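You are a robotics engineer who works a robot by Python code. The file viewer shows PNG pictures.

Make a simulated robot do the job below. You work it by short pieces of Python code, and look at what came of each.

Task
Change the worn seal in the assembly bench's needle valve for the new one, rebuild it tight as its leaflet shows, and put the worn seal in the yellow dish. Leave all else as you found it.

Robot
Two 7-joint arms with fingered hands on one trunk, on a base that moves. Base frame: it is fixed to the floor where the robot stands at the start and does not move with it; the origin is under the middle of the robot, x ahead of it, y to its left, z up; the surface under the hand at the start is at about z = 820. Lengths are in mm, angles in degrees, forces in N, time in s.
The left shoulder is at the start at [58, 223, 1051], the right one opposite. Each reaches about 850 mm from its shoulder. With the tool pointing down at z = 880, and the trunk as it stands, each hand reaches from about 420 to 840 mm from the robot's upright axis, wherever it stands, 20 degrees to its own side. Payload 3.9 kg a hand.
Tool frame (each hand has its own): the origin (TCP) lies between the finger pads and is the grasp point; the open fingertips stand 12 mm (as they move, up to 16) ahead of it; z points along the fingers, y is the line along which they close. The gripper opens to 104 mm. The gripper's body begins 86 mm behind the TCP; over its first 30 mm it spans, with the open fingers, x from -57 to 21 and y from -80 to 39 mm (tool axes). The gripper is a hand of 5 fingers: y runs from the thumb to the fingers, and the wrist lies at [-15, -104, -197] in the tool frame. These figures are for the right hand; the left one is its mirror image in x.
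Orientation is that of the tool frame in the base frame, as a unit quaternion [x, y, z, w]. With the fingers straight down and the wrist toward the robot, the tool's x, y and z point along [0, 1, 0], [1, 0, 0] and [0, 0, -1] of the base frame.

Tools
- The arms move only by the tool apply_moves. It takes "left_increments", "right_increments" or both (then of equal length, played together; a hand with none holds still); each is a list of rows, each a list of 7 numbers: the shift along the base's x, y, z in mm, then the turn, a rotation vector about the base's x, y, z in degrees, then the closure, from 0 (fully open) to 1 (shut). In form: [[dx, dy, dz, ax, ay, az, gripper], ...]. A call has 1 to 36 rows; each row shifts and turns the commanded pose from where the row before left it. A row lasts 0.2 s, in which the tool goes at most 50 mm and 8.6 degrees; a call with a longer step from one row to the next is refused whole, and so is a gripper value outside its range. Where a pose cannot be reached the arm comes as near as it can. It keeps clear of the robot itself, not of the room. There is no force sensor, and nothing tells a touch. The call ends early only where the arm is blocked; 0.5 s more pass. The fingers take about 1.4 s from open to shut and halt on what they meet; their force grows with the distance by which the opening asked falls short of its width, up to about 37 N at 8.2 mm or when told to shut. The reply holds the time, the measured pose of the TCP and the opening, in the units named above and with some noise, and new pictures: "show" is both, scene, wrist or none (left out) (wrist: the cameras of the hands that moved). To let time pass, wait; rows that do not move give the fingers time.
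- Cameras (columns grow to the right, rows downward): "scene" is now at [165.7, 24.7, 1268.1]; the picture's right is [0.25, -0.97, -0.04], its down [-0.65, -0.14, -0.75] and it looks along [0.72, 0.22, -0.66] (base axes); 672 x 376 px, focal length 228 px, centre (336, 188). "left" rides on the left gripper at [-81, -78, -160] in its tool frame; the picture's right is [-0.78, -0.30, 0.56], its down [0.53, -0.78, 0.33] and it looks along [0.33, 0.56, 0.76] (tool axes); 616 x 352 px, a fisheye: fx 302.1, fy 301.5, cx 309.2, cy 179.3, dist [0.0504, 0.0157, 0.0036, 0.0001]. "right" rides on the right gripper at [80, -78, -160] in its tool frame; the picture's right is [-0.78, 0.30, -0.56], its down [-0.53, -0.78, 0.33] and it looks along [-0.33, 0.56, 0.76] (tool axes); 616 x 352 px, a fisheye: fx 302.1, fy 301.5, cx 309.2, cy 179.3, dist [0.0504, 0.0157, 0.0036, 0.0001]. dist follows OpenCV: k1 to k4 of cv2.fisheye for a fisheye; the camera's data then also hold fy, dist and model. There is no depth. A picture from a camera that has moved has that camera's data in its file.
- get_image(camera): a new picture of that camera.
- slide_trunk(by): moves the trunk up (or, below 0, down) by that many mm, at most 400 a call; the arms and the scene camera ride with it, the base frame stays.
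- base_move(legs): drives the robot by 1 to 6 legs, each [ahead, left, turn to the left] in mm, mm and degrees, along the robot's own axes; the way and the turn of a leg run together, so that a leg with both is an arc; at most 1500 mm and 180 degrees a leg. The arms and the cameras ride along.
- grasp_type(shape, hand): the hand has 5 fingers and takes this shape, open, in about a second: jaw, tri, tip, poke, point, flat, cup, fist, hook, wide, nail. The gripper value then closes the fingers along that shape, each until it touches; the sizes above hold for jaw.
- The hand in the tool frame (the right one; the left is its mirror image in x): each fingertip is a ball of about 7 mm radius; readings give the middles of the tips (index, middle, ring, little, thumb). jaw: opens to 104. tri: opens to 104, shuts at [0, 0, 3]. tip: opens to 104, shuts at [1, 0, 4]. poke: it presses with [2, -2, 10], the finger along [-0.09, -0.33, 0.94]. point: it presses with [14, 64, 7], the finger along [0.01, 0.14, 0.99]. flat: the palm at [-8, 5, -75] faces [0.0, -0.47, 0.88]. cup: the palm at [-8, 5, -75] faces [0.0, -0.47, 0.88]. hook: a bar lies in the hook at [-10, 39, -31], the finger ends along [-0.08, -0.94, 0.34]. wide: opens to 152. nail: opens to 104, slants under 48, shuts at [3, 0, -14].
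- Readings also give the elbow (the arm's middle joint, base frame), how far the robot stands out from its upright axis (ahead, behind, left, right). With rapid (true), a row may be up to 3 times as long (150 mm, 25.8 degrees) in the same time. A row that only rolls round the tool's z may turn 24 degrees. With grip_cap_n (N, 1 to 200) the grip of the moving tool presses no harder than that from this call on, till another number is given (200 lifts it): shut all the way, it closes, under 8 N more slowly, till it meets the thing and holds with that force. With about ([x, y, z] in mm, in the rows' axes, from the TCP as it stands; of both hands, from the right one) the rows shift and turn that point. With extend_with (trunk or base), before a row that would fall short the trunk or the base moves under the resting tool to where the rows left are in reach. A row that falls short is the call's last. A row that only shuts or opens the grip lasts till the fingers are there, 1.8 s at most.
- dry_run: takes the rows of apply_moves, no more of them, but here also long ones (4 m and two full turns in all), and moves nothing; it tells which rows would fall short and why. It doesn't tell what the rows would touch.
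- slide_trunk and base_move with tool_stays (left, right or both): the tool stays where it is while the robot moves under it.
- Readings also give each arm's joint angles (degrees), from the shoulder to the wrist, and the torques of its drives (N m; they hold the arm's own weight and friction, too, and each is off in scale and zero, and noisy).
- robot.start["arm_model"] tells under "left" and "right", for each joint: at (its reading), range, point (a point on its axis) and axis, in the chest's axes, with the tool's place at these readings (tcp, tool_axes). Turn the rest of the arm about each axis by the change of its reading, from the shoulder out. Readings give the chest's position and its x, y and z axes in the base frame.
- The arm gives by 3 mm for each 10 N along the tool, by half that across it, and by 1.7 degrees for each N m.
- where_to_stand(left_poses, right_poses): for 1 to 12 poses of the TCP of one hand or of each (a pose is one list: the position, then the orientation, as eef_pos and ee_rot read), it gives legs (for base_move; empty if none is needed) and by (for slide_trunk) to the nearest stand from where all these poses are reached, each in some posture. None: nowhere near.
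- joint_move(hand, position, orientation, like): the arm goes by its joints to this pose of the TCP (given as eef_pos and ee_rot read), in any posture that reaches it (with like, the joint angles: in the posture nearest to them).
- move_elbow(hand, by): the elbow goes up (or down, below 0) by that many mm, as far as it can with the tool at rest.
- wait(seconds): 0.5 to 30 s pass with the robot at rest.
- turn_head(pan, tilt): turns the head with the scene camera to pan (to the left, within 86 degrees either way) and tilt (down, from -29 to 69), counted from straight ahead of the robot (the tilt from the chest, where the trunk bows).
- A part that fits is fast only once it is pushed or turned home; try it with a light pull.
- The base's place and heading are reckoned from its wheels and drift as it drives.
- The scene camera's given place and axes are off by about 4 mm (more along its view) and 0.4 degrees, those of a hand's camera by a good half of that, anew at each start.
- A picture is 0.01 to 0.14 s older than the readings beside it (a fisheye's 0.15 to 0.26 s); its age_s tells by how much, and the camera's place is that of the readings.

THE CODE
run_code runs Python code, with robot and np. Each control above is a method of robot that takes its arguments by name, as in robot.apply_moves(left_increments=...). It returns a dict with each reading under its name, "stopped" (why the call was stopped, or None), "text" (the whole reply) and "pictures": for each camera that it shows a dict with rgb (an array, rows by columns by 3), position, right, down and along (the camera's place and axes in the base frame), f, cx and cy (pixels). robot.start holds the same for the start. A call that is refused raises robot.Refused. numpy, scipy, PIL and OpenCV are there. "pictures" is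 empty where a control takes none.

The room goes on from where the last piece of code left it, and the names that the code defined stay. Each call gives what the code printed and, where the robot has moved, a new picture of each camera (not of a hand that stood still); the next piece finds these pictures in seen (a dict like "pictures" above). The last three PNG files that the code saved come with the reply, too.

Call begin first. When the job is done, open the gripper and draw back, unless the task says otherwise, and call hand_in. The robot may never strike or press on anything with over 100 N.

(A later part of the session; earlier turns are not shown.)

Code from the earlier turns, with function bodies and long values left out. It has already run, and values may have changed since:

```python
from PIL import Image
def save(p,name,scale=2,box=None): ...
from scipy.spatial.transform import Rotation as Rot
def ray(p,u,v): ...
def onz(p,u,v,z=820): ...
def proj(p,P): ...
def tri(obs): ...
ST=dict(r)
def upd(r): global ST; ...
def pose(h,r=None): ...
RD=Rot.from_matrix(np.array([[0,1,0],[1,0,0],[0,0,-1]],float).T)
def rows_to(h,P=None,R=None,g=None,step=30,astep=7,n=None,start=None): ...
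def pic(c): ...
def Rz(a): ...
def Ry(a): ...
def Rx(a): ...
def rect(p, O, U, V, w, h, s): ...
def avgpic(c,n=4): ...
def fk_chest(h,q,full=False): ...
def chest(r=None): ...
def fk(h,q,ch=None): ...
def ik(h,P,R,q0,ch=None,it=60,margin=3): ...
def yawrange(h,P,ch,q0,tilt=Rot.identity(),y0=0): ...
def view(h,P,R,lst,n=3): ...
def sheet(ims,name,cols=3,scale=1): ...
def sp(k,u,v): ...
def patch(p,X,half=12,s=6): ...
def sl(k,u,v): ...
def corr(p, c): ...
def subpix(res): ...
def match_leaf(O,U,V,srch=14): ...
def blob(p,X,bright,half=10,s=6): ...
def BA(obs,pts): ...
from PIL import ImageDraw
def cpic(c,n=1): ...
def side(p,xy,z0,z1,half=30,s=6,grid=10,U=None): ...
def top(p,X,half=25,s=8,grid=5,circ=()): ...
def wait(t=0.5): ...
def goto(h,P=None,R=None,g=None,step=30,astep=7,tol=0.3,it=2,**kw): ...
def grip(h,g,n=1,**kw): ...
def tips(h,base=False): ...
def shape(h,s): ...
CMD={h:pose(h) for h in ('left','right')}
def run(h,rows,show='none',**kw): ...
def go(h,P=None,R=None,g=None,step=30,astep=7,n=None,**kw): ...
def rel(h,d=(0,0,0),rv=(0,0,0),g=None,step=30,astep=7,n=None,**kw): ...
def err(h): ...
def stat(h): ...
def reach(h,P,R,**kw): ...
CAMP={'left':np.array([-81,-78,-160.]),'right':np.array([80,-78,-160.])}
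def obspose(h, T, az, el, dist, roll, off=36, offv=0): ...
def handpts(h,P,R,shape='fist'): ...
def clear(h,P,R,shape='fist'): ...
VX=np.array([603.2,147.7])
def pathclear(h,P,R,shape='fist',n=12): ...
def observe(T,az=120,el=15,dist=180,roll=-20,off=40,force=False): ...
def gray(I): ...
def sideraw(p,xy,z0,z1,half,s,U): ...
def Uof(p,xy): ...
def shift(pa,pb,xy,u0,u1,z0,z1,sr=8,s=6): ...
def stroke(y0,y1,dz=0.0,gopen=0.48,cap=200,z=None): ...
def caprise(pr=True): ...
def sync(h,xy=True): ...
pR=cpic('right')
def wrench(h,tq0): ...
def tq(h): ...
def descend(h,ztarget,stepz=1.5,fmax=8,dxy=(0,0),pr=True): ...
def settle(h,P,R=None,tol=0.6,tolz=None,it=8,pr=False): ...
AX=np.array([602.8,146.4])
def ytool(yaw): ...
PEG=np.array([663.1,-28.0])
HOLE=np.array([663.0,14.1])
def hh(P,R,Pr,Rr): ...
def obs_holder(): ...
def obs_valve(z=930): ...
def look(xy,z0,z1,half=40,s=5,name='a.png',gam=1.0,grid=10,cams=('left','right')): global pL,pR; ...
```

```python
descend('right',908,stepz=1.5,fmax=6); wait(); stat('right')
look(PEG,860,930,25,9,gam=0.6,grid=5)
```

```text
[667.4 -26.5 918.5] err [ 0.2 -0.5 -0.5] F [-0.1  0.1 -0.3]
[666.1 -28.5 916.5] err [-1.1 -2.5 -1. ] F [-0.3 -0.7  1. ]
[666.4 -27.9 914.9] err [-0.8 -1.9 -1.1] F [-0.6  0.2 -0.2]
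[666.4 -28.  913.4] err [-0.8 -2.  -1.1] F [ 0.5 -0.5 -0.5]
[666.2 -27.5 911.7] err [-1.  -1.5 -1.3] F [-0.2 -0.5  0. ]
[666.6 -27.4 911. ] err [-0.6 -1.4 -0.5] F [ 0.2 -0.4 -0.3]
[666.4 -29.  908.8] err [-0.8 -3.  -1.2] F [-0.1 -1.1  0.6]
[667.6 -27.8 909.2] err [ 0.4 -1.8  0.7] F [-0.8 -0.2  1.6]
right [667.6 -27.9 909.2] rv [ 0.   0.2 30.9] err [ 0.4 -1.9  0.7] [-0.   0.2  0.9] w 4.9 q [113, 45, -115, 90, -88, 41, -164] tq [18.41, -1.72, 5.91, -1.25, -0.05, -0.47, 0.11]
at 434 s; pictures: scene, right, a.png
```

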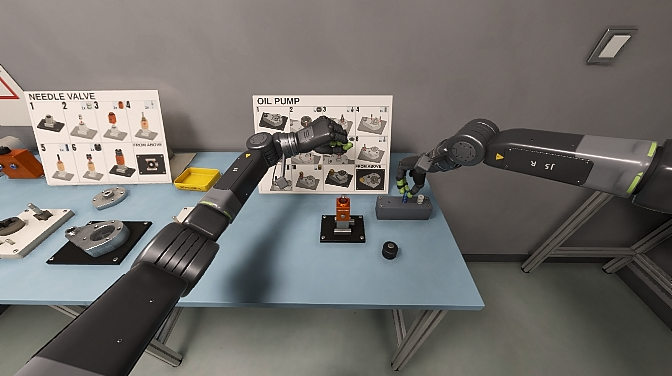

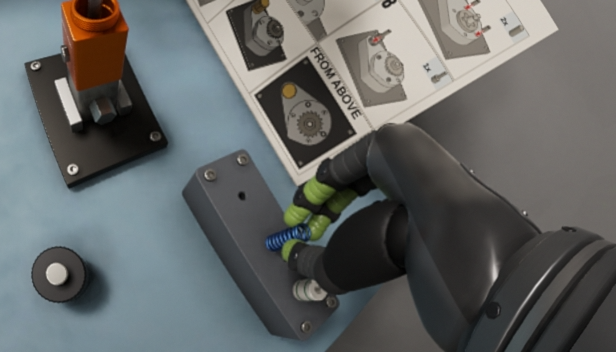

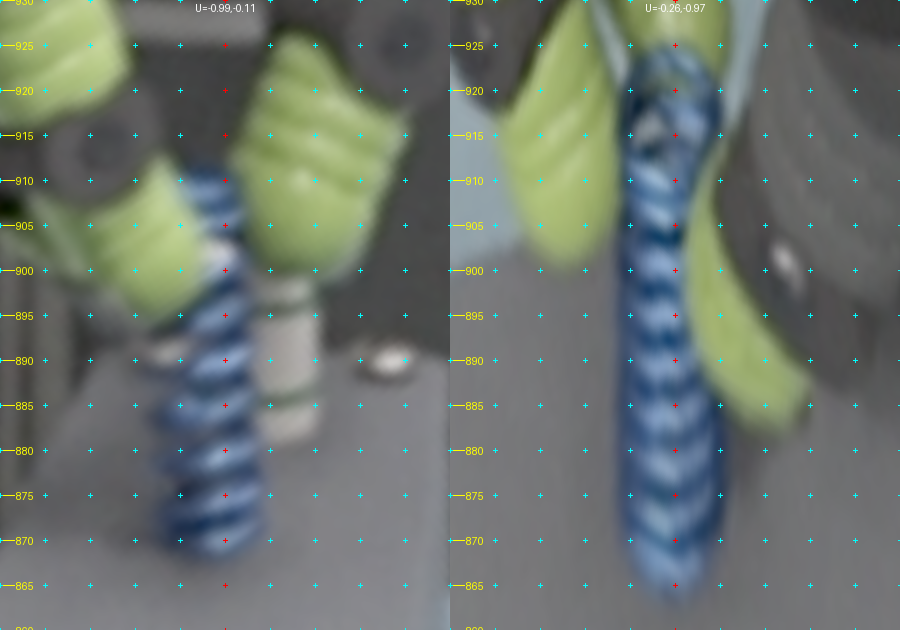

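```python
SPRPOSE=pose('right')
grip('right',0.76); wait(); rel('right',(0,0,30),step=6); wait()
look(PEG,860,930,25,9,gam=0.6,grid=5,name='b.png')
go('right',np.r_[PEG,1000],step=20)
obs_valve(); stat('left')
T=AX-0.5*ytool(30)
go('right',np.r_[T,1000],Rz(30)*RD,step=20); go('right',np.r_[T,965],step=12); wait(); sync('right')
settle('right',np.r_[T,960]); stat('right')
look(VX,900,990,35,7)
```

```text
obs [698. 237. 939.] {'table': 71, 'leaf': 38, 'axis': 72} True
left [695.8 236.5 941.8] rv [-30.3 -50.2 -32.5] err [-2.4 -0.8  2.9] [ 0.2 -0.3 -0.2] w 96.1 q [56, 40, -59, 92, -46, -1, 118] tq [12.81, 2.44, 4.61, 3.18, 0.13, -0.29, -0.01]
settle left [ 0.07 -0.15 -0.8 ]
right [602.3 146.3 960.8] rv [-0.1  0.1 30.9] err [ 0.7 -0.1  0.1] [-0.1  0.1  0.9] w 24.7 q [121, 26, -114, 99, -97, 48, -130] tq [19.34, 0.84, 5.95, -2.2, -0.38, -0.35, 0.11]
at 455 s; pictures: scene, right, left, b.png, a.png
```

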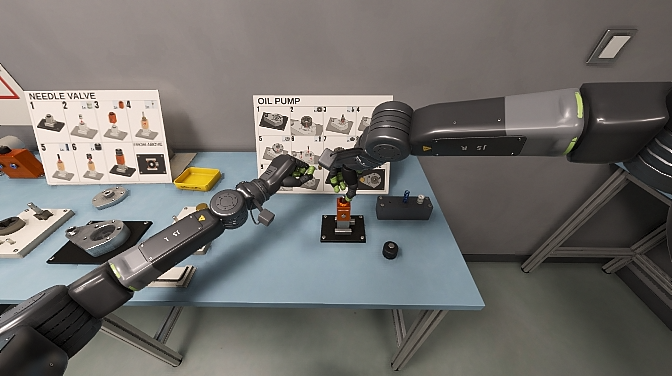

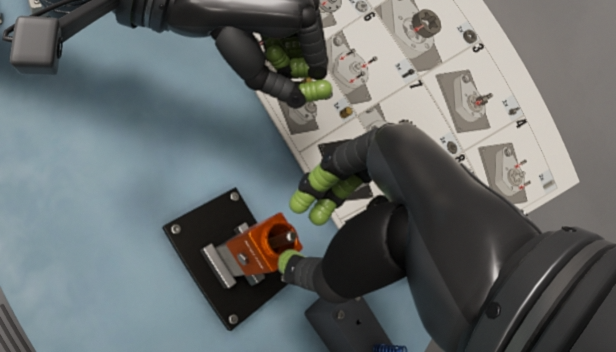

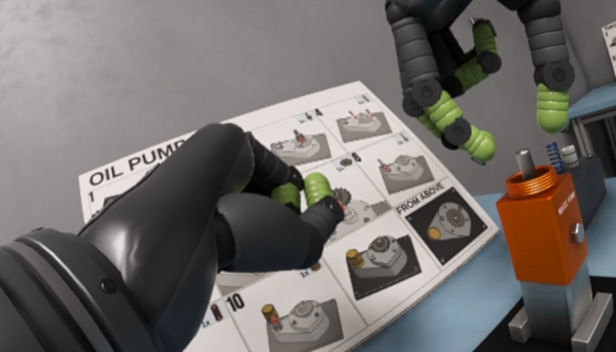

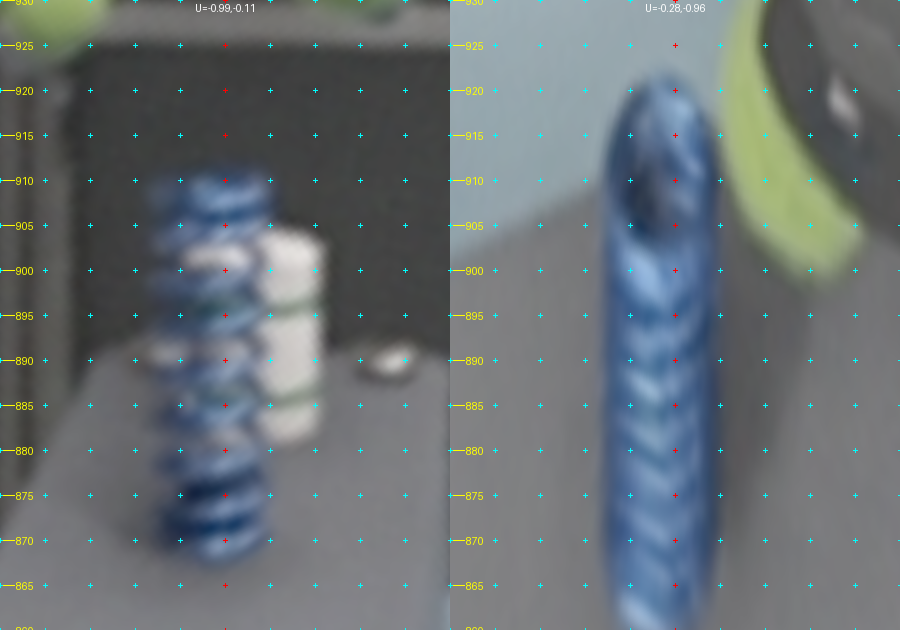

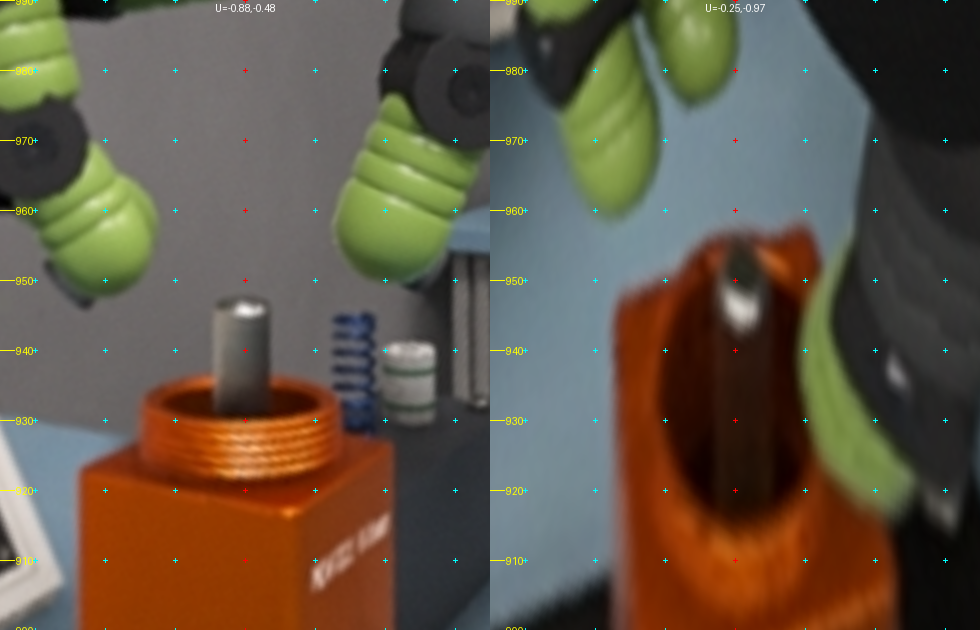

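```python
grip('right',0.8)
settle('right',np.r_[AX-0.6*ytool(30),945.3],tol=0.5); stat('right'); sync('right')
grip('right',1.0,grip_cap_n=10); wait(1.0); stat('right'); print(tips('right').tolist())
look(VX,900,990,35,7)
```

```text
settle left [ 1.38 -1.2   0.2 ]
right [600.9 147.3 945.1] rv [-0.1  0.1 30.9] err [0.6 1.8 0.1] [-0.1  0.1  0.9] w 20.9 q [120, 26, -115, 100, -100, 47, -128] tq [18.61, 1.12, 6.13, -1.84, -0.34, -0.38, 0.15]
right [602.  145.2 945.4] rv [ 0.   0.3 30.9] err [ 1.1 -2.1  0.3] [-0.1  0.3  0.9] w 0.1 q [120, 26, -115, 100, -100, 47, -128] tq [19.62, 0.58, 6.77, -3.3, -0.82, -0.73, 0.1]
[[7.6, 3.0, 3.1], [-9.5, 1.7, 1.4], [-25.0, -5.2, -65.4], [-37.9, -6.1, -70.6], [-0.2, -4.7, 0.7]]
at 467 s; pictures: scene, right, a.png
```

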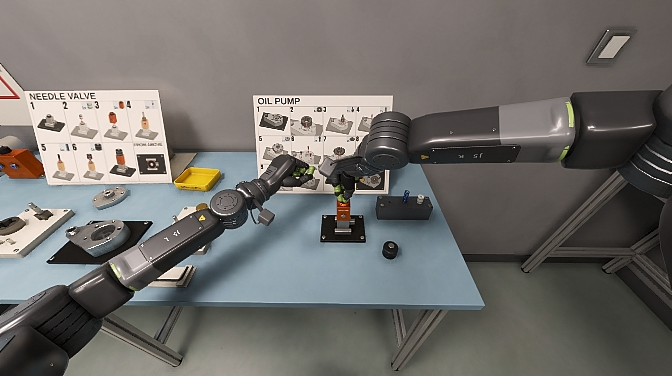

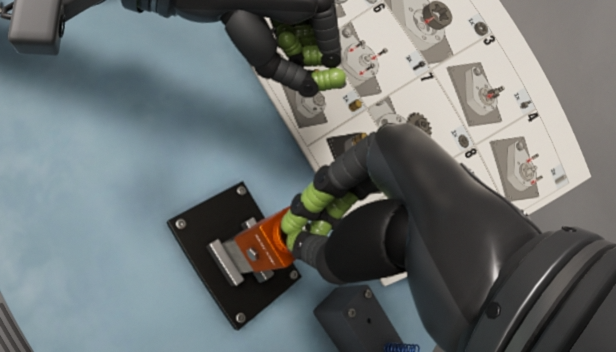

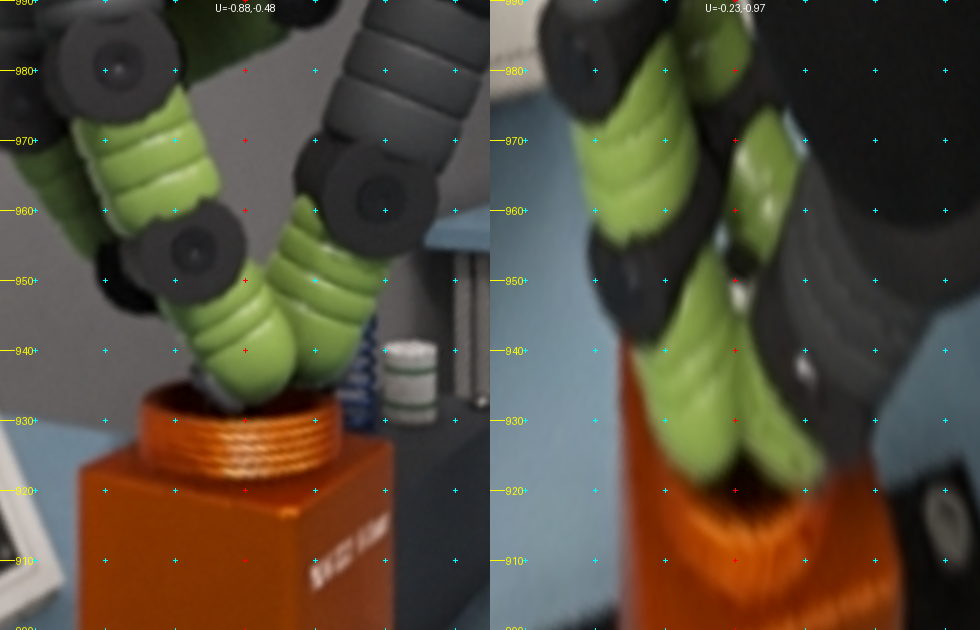

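```python
grip('right',0.75); wait(); rel('right',(0,0,45),step=10)
shape('right','tip'); grip('right',0.78); wait()
go('right',np.r_[AX,962],Rz(30)*RD,step=10); wait(); sync('right')
settle('right',np.r_[AX,956],tol=0.6); stat('right'); print(tips('right').tolist())
look(VX,900,990,35,7)
```

```text
right [602.6 146.2 955.1] rv [-0.1  0.1 30.8] err [-0.6 -0.5  0. ] [-0.1  0.1  0.8] w 22.6 q [121, 26, -114, 100, -98, 48, -129] tq [19.04, 0.34, 6.14, -2.11, -0.39, -0.37, 0.07]
[[1.0, 18.2, 3.7], [-8.8, -3.0, -46.6], [-24.7, -7.2, -54.7], [-37.2, -7.9, -62.2], [0.3, -19.3, 2.9]]
at 477 s; pictures: scene, right, a.png
```

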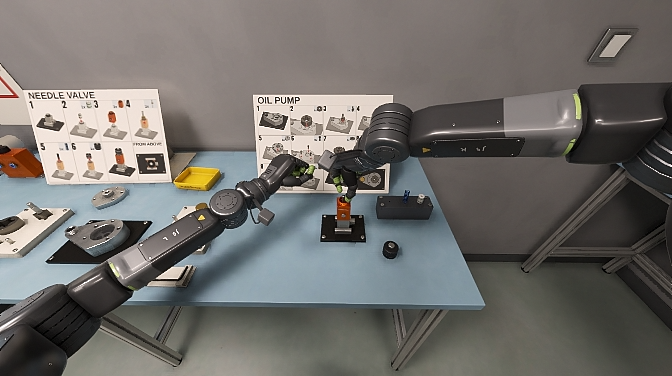

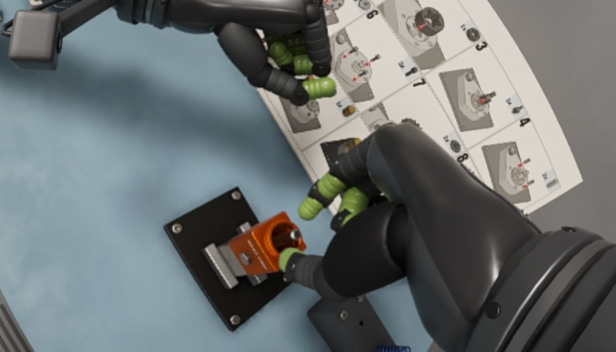

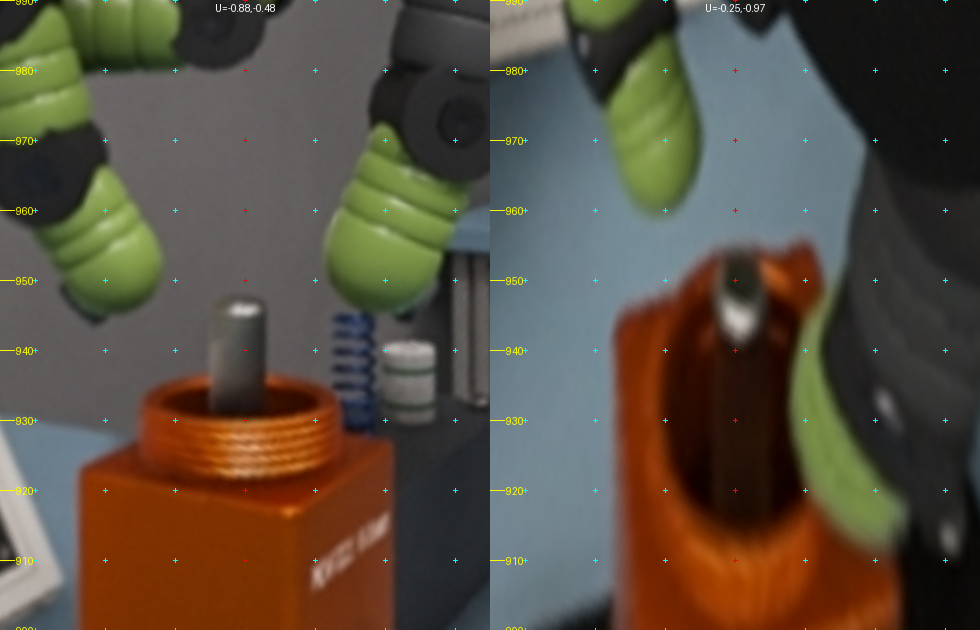

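```python
def zoom(p,X,half=40,s=8,marks=(),gam=0.8):
    u,v=proj(p,X); u0,v0=int(u-half),int(v-half)
    I=(255*(p['rgb']/255.)**gam).astype(np.uint8)
    im=Image.fromarray(I).crop((u0,v0,u0+2*half,v0+2*half)).resize((2*half*s,2*half*s),Image.BICUBIC); dr=ImageDraw.Draw(im)
    for m in marks:
        Y=np.array(m[0]); a=(proj(p,Y)-[u0,v0]+0.5)*s; col=m[2] if len(m)>2 else (255,0,0)
        dr.line([(a[0]-4,a[1]),(a[0]+4,a[1])],fill=col); dr.line([(a[0],a[1]-4),(a[0],a[1]+4)],fill=col)
        if m[1]:
            rr=m[1]/np.linalg.norm(Y-p['position'])*p['f']*s; dr.ellipse([a[0]-rr,a[1]-rr,a[0]+rr,a[1]+rr],outline=col)
    return np.array(im)
grip('right',0.84)
settle('right',np.r_[AX,949],tol=0.6); stat('right'); print(tips('right').tolist())
pR=cpic('right'); pL=cpic('left'); t=tips('right',True); P=pose('right')[0]
mk=[(t[0],7),(t[4],8),((t[0]+t[4])/2,0,(255,255,0))]
sheet([zoom(pR,P,40,9,mk),zoom(pL,P,50,7,mk)],'a.png',cols=2)
```

```text
settle left [-0.1 -1.6 -1.4]
right [602.9 148.  950.4] rv [-0.1  0.1 30.8] err [-0.4  1.5  1.4] [-0.1  0.1  0.8] w 15.4 q [121, 26, -114, 100, -99, 47, -129] tq [19.26, 0.82, 6.54, -2.23, -0.31, -0.29, 0.14]
[[1.3, 16.2, 4.6], [-8.8, -4.2, -48.0], [-24.7, -7.2, -54.7], [-35.7, -7.4, -62.1], [0.0, -16.6, 2.9]]
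at 487 s; pictures: scene, right, a.png
```

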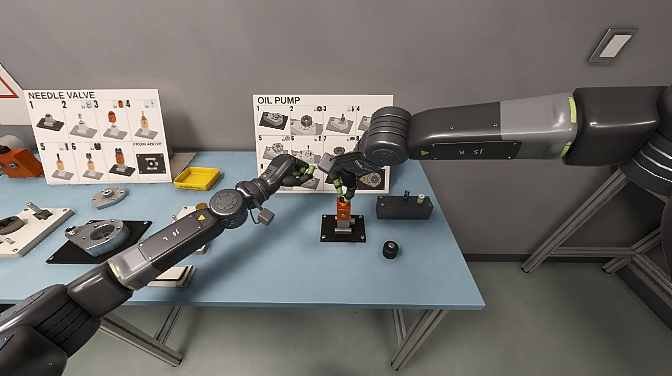

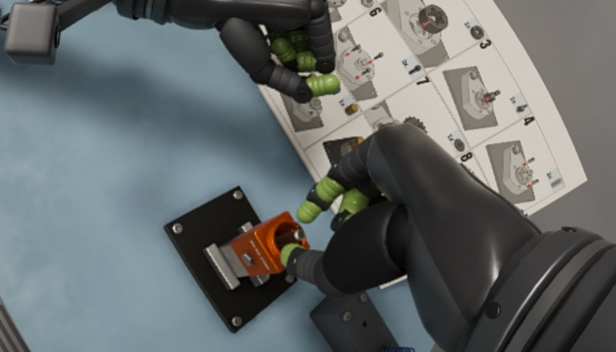

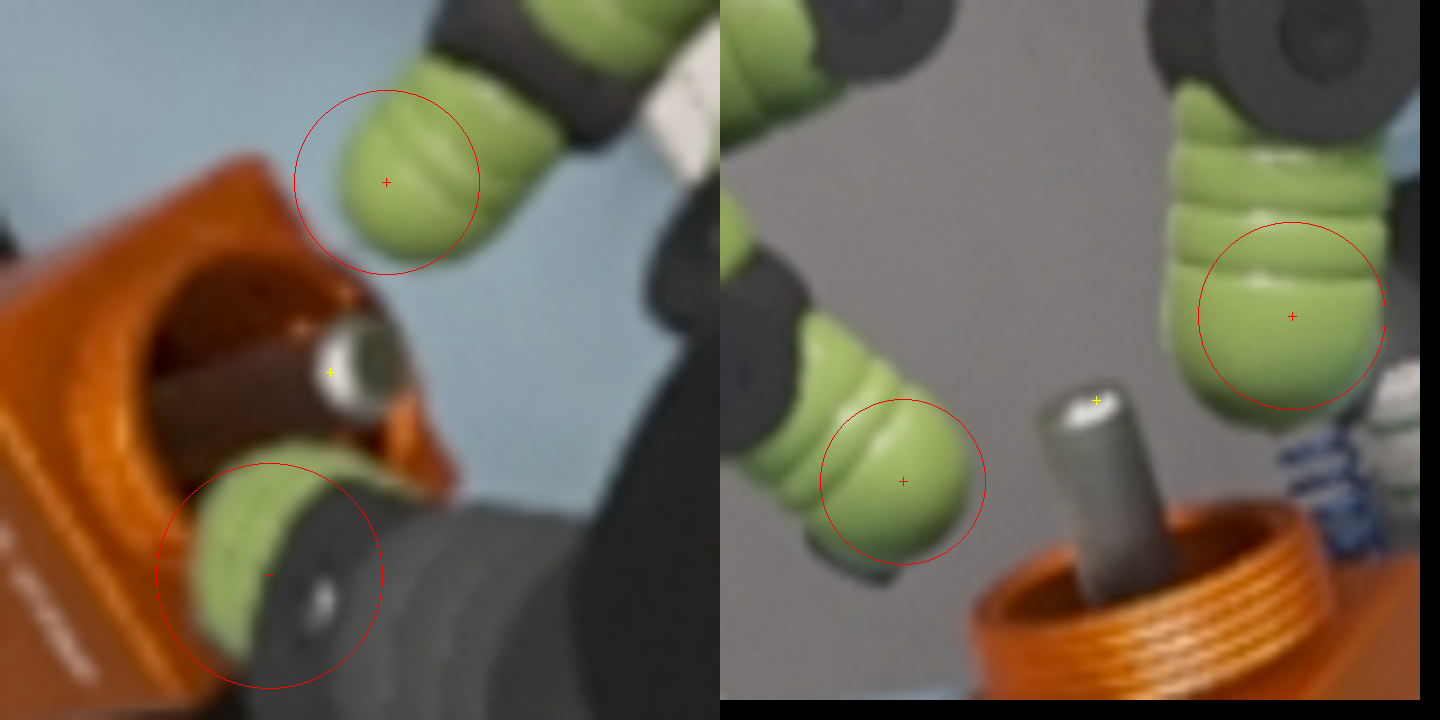

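```python
def settle(h,P,R=None,tol=0.6,tolz=None,it=12,pr=False):
    P=np.array(P,float); tolz=tolz or tol*1.5
    if R is not None: go(h,None,R)
    for i in range(it):
        e=P-pose(h)[0]
        if pr: print('  e',e)
        if np.hypot(*e[:2])<tol and abs(e[2])<tolz: return True
        gain=1.0 if np.linalg.norm(e)>3.5 else 0.4
        r=rel(h,e*gain,step=6); wait(0.5)
        if r['stopped']: return False
    print('settle left',P-pose(h)[0]); return False
ok=settle('right',[602.6,147.5,944.8],tol=0.6,tolz=0.7,pr=True); stat('right')
if ok:
    grip('right',1.0,grip_cap_n=6); wait(1.0); stat('right'); print(tips('right').tolist())
pR=cpic('right'); pL=cpic('left'); P=pose('right')[0]
sheet([zoom(pR,P,40,9),zoom(pL,P,50,7)],'a.png',cols=2)
```

```text
e [-0.3 -0.5 -5.6]
  e [-0.2  1.2  0.2]
  e [0.1 0.5 0.6]
right [602.5 147.  944.2] rv [-0.1  0.1 30.8] err [-0.5  0.6  0.7] [-0.1  0.1  0.8] w 15.4 q [120, 26, -115, 100, -100, 47, -128] tq [19.08, 0.88, 6.08, -2.33, -0.35, -0.35, 0.12]
right [603.8 147.2 945.1] rv [ 0.   0.  30.8] err [0.8 0.8 1.6] [0.  0.  0.8] w 6.4 q [120, 26, -115, 100, -100, 47, -128] tq [17.36, 0.6, 4.49, -1.63, -0.11, 0.03, -0.01]
[[0.9, 10.9, 3.3], [-8.5, -3.3, -54.9], [-24.6, -6.2, -62.5], [-36.4, -6.6, -68.8], [0.0, -9.7, 3.2]]
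at 491 s; pictures: scene, right, a.png
```

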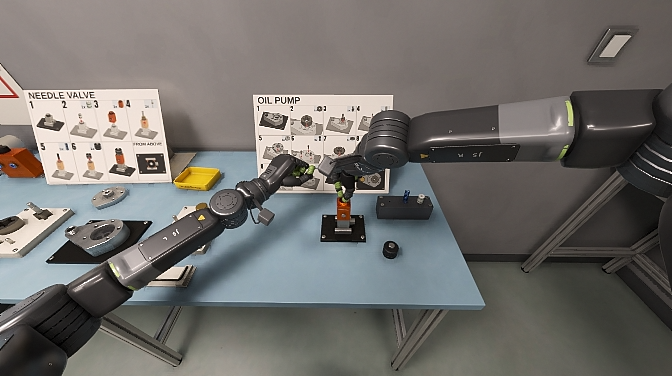

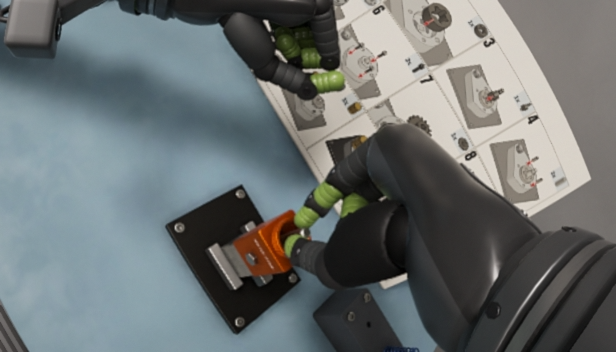

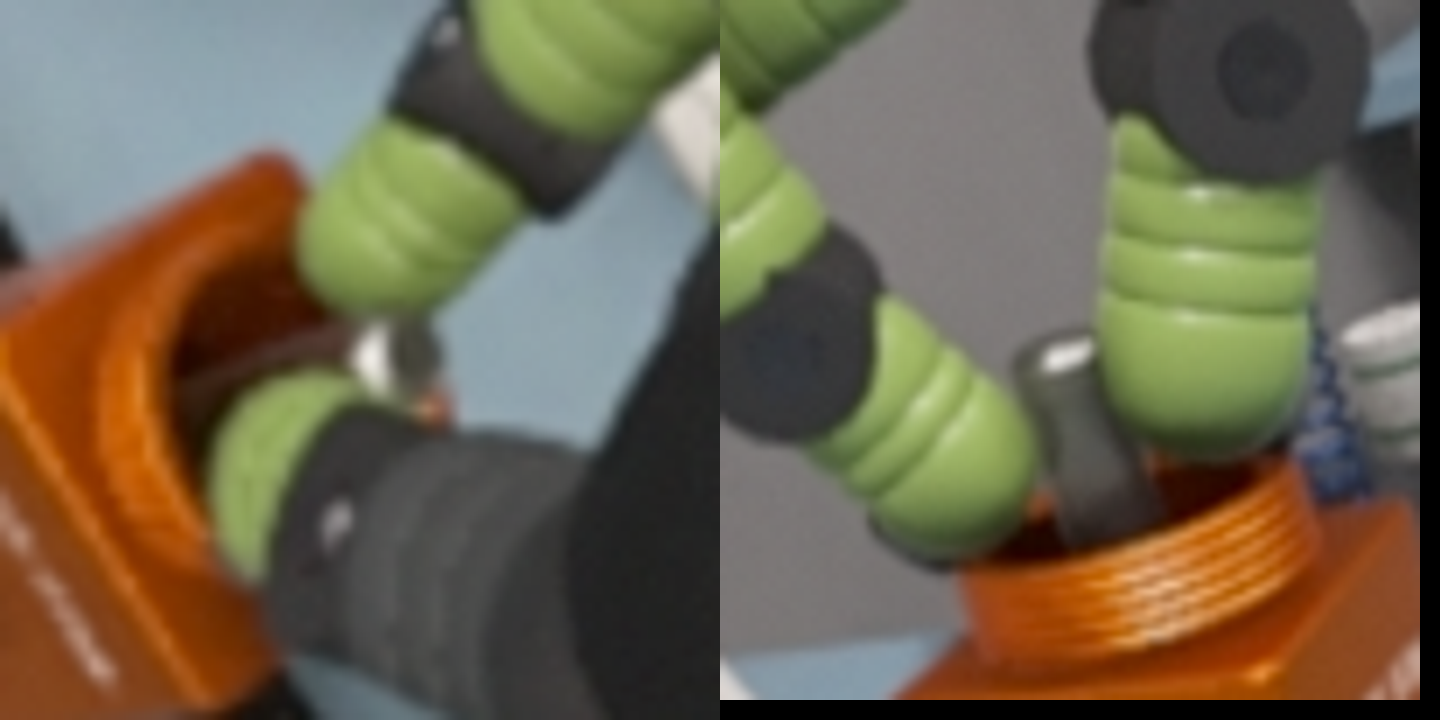

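```python
t0=tq('right')
for i in range(4):
    rel('right',(0,0,2),n=1); print(pose('right')[0],ST['right_grip_width'],wrench('right',t0)[:3].round(1))
wait(); stat('right'); print(tips('right').tolist())
look(VX,900,990,35,7)
```

```text
[602.6 147.4 946. ] 5.1 [-0.7 -0.6 -4.4]
[602.  148.  948.2] 4.1 [ 0.1 -0.6 -4.6]
[603.  147.1 949. ] 5.2 [ 0.5  0.2 -5.5]
[604.4 147.1 952.1] 5.2 [-1.1 -0.2 -5.6]
right [604.5 147.2 952.2] rv [-0.1  0.1 30.8] err [1.5 0.8 0.7] [-0.1  0.1  0.8] w 5.2 q [120, 26, -114, 99, -99, 47, -129] tq [20.21, 0.79, 6.97, -2.7, -0.61, -0.42, 0.08]
[[2.1, 9.2, 3.3], [-7.5, -2.4, -58.5], [-25.4, -3.6, -65.7], [-37.3, -6.2, -69.4], [0.1, -9.3, 4.0]]
at 494 s; pictures: scene, right, a.png
```

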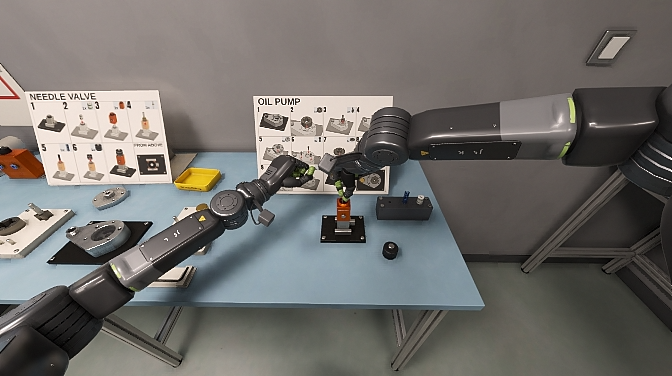

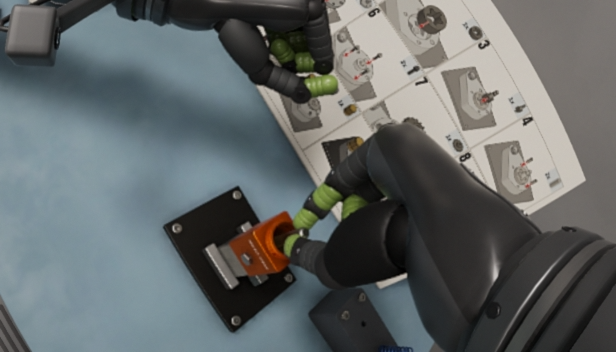

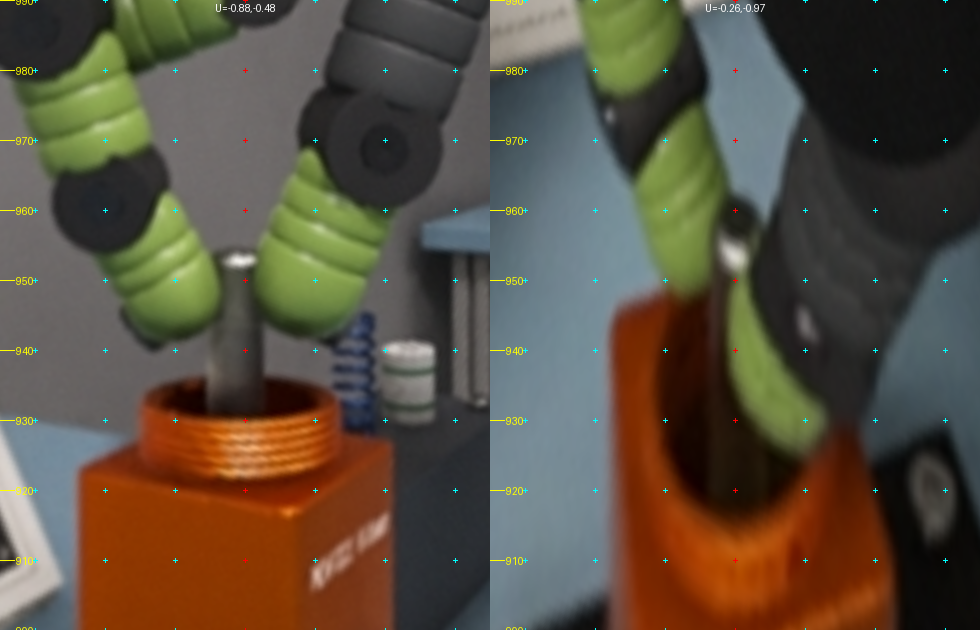

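```python
ims=[]
rel('right',(-0.5,0,0),n=1)
for dz in (20,25,25):
    r=rel('right',(0,0,dz),step=2.5); wait(); stat('right'); print(tips('right')[[0,4]].tolist())
    p=cpic('left'); ims.append(side(p,VX,910,1040,25,6))
    if ST['right_grip_width']<2.5: break
sheet(ims,'a.png',cols=3)
```

```text
right [601.3 146.5 972.1] rv [-0.1  0.1 30.8] err [-1.2  0.1  0.6] [-0.1  0.1  0.8] w 6.0 q [122, 26, -113, 99, -96, 49, -131] tq [19.04, 1.06, 6.62, -2.54, -0.29, -0.42, 0.13]
[[1.0, 11.6, 3.8], [1.3, -10.1, 3.3]]
right [602.1 148.9 996. ] rv [-0.1  0.1 30.8] err [-0.4  2.5 -0.5] [-0.1  0.1  0.8] w 5.7 q [124, 26, -111, 98, -92, 51, -133] tq [18.53, 0.07, 6.09, -2.14, -0.44, -0.46, 0.13]
[[0.8, 9.5, 3.5], [-0.2, -8.1, 2.8]]
right [ 602.1  147.9 1022.1] rv [-0.1  0.1 30.8] err [-0.4  1.5  0.6] [-0.1  0.1  0.8] w 5.5 q [126, 26, -110, 96, -88, 53, -136] tq [18.82, 0.72, 5.93, -2.91, -0.35, -0.43, 0.16]
[[0.3, 11.2, 4.0], [-0.2, -8.1, 2.8]]
at 502 s; pictures: scene, right, a.png
```

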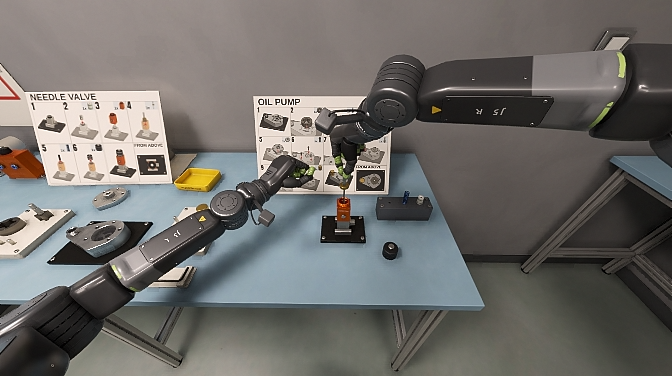

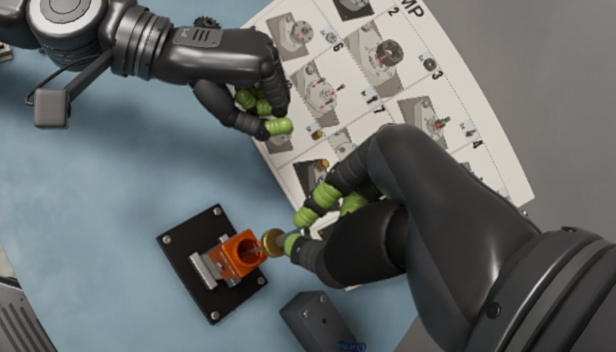

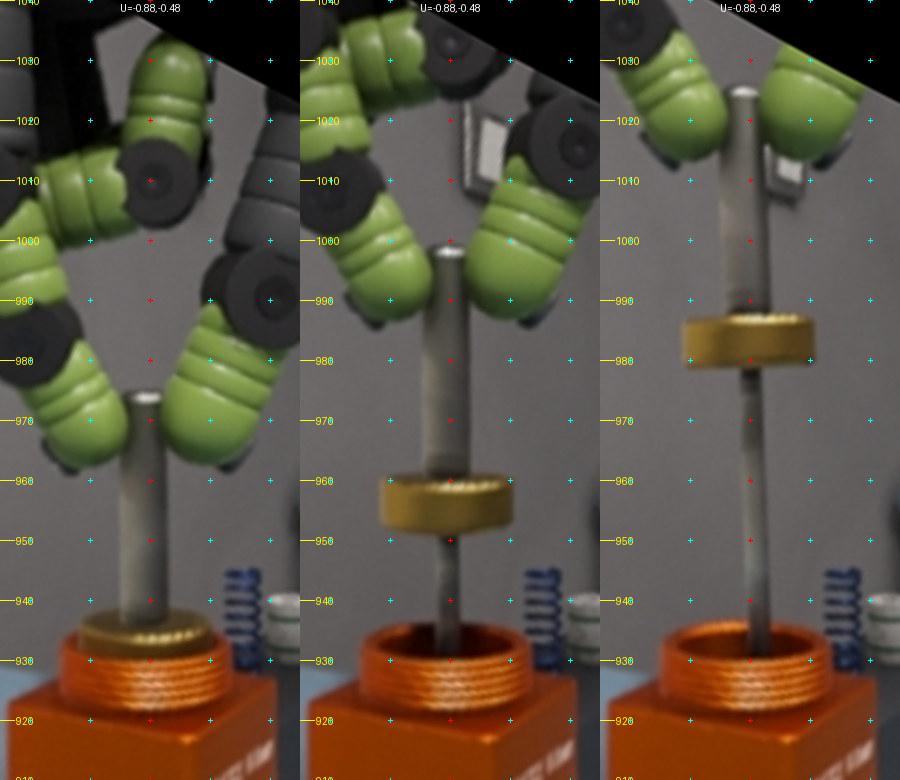

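```python
rel('right',(0,0,22),step=3); wait(); stat('right'); print(tips('right')[[0,4]].tolist())
look(VX,910,1050,25,7)
```

```text
right [ 601.4  146.8 1042.6] rv [-0.1  0.1 30.8] err [-1.1  0.4 -0.9] [-0.1  0.1  0.8] w 5.5 q [127, 26, -108, 95, -86, 55, -138] tq [18.29, 0.88, 6.15, -2.61, -0.36, -0.41, 0.06]
[[0.3, 11.2, 4.0], [-0.2, -8.1, 2.8]]
at 505 s; pictures: scene, right, a.png
```

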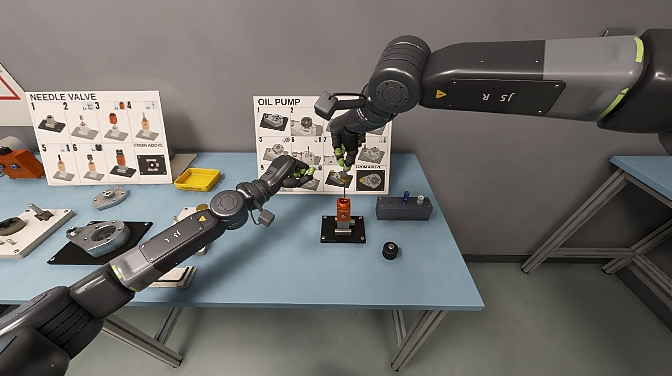

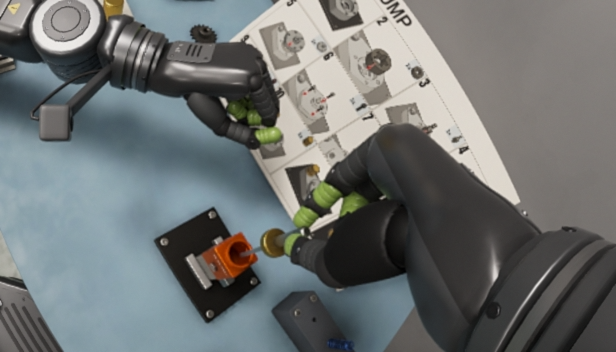

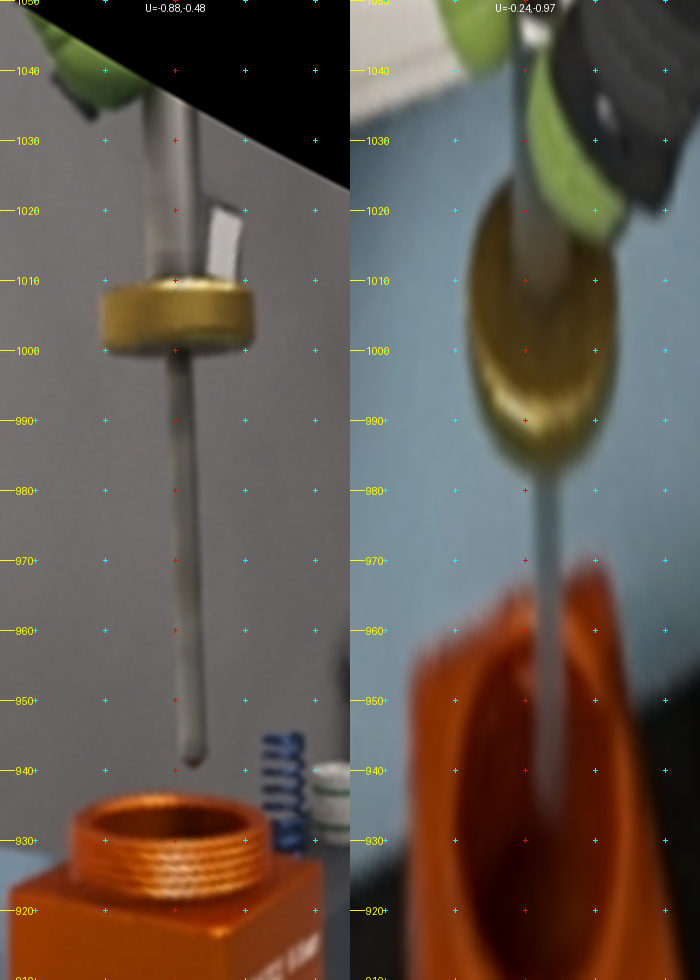

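```python
def upright(a,b):
    v=np.array([a,b,-1.]); v/=np.linalg.norm(v); ax=np.cross(v,[0,0,-1.])
    return Rot.from_rotvec(ax)
rel('right',(0,0,12),step=5)
Rn=upright(-0.0322,-0.0126)*CMD['right'][1]
print(reach('right',np.r_[HOLE,925],Rn)[0])
go('right',np.r_[HOLE+[2.5,0.5],1055],Rn,step=10); go('right',np.r_[HOLE+[2.5,0.5],995],step=10); wait(); stat('right')
obs_holder()
settle('right',np.r_[HOLE+[2.5,0.5],980]); stat('right')
look(HOLE,855,990,20,7,gam=0.65,grid=5)
```

```text
True
right [663.4  15.9 995.8] rv [ 0.1 -1.6 30.9] err [-2.1  1.3  0.8] [-0.3  0.4  0.9] w 4.9 q [120, 41, -110, 90, -85, 50, -159] tq [19.68, -1.85, 6.77, -1.5, -0.1, -0.6, 0.03]
obs [ 744.  131. 1010.] {'table': 71, 'leaf': 38, 'axis': 72} True
right [666.   14.3 979.9] rv [ 0.2 -1.6 30.9] err [1.2 1.2 1.1] [-0.2  0.3  0.9] w 4.8 q [118, 41, -111, 90, -87, 48, -159] tq [19.28, -1.4, 6.83, -1.58, -0.14, -0.59, 0.14]
at 524 s; pictures: scene, right, left, a.png
```

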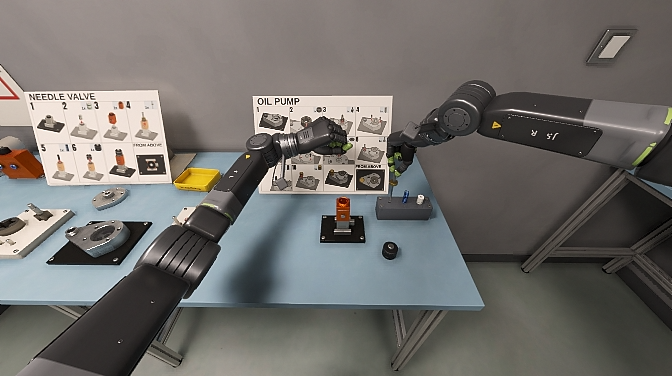

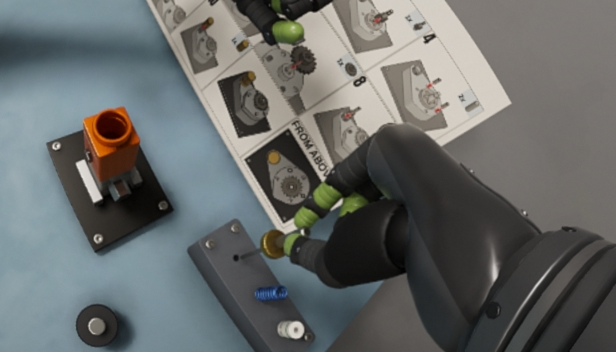

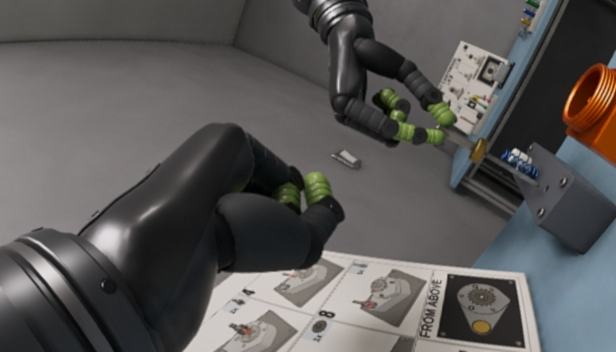

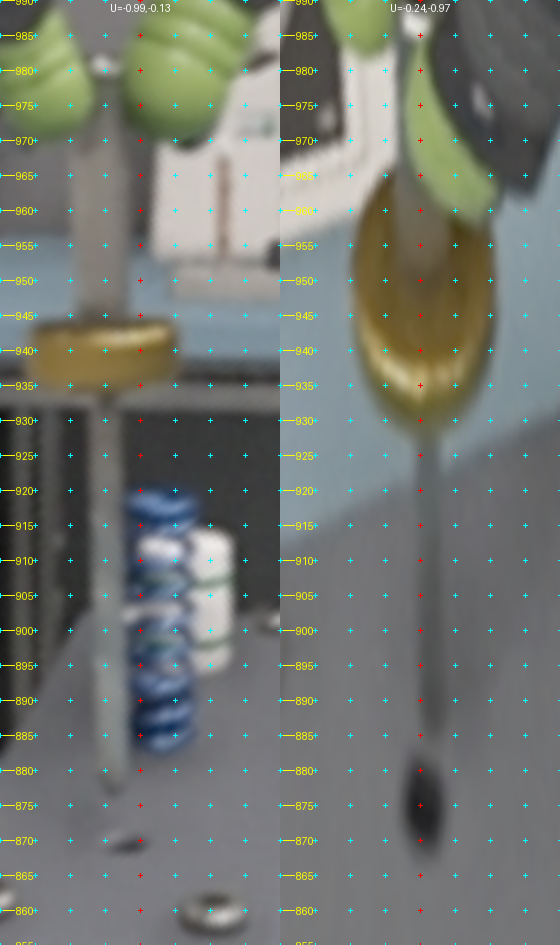

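```python
settle('right',[663.7,16.4,976],tol=0.5); stat('right')
look(HOLE,855,910,15,14,gam=0.65,grid=5)
```

```text
settle left [-0.3 -0.3 -1.1]
right [664.   16.7 977.1] rv [ 0.  -1.6 30.8] err [0.3 2.  1.9] [-0.3  0.3  0.8] w 4.5 q [118, 41, -111, 91, -88, 48, -158] tq [20.04, -0.95, 6.97, -1.56, -0.13, -0.67, 0.12]
at 536 s; pictures: scene, a.png
```

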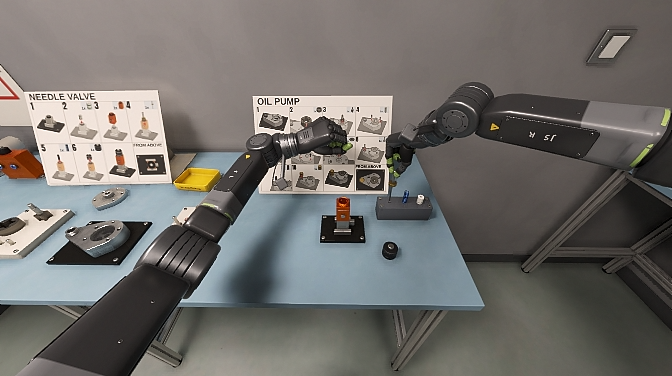

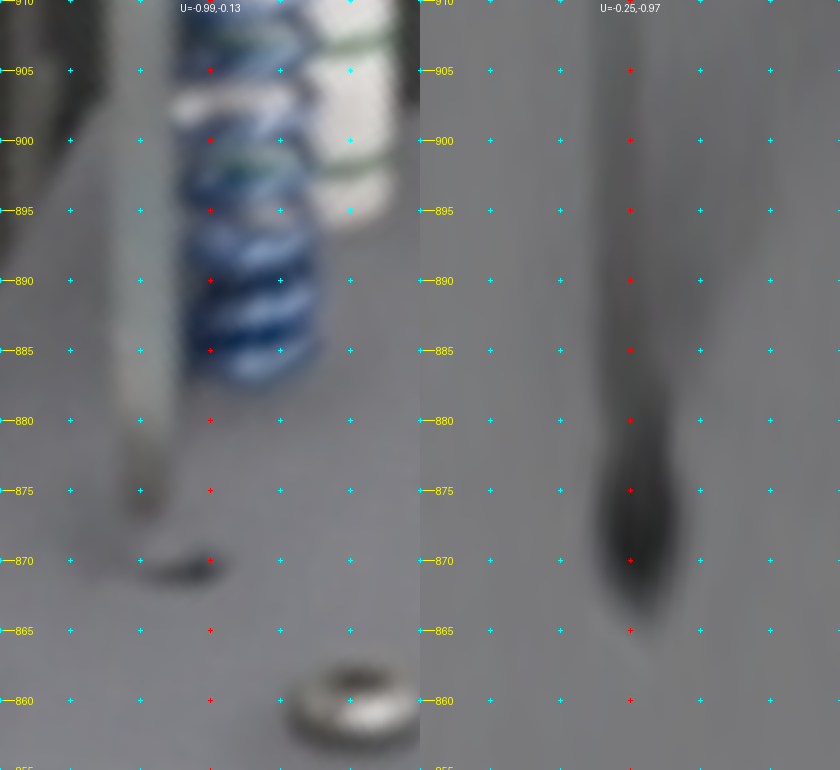

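```python
print(tips('right')[[0,4]].tolist())
sheet([side(pL,HOLE,855,990,20,7,5),side(pR,HOLE,855,990,20,7,5)],'a.png',cols=2)
```

```text
[[1.3, 9.8, 3.5], [0.0, -9.4, 2.9]]
at 536 s; pictures: a.png
```

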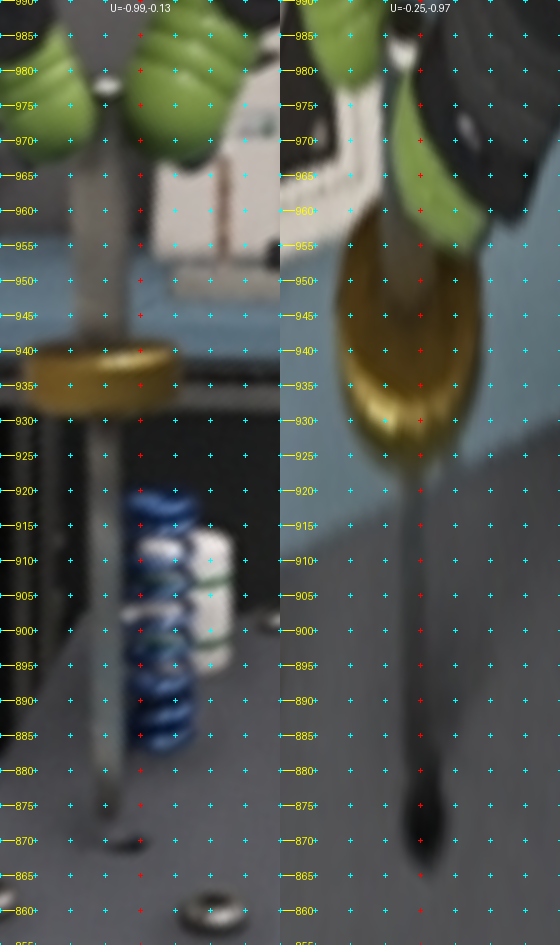

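```python
rel('right',(-2.4,-0.3,0),n=1); wait(); stat('right')
look(HOLE,855,910,15,14,gam=0.65,grid=5)
```

```text
right [662.3  17.2 977.4] rv [ 0.2 -1.8 30.8] err [1.  2.8 2.2] [-0.1  0.2  0.8] w 4.5 q [118, 41, -111, 92, -88, 48, -157] tq [19.3, -1.55, 6.81, -1.98, -0.14, -0.67, 0.09]
at 537 s; pictures: scene, a.png
```

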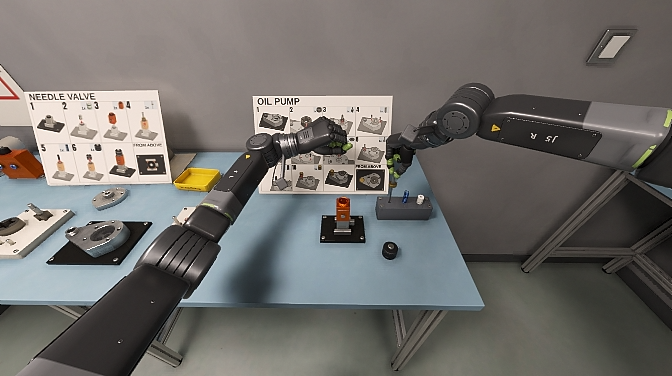

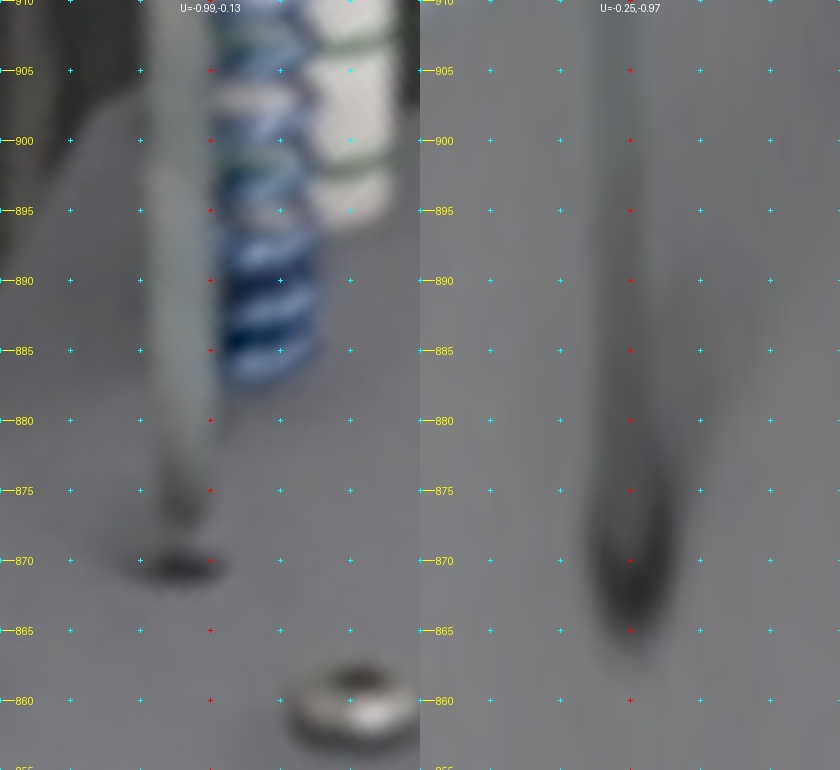

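```python
descend('right',968.5,stepz=1.5,fmax=4); wait(); stat('right')
look(HOLE,855,990,20,7,gam=0.65,grid=5)
```

```text
[663.3  16.2 974. ] err [2.  1.8 0.3] F [-0.6 -0.1  1.1]
[663.1  15.3 972.9] err [1.8 0.9 0.7] F [ 0.5  0.8 -0.6]
[661.   16.5 971.5] err [-0.3  2.1  0.8] F [ 0.7  0.3 -0.3]
[661.9  15.7 971.2] err [0.6 1.3 2. ] F [ 0.5  0.1 -0.3]
[661.1  16.7 969.9] err [-0.2  2.3  2.2] F [-0.1 -0.4  1. ]
[662.6  17.  968.2] err [1.3 2.6 2. ] F [ 1.5  0.7 -0.8]
right [662.7  17.1 968.6] rv [ 0.2 -1.8 30.8] err [1.4 2.7 2.4] [-0.1  0.2  0.8] w 4.5 q [117, 41, -111, 92, -89, 46, -157] tq [19.92, -1.17, 6.94, -1.92, -0.12, -0.63, 0.11]
at 541 s; pictures: scene, right, a.png
```

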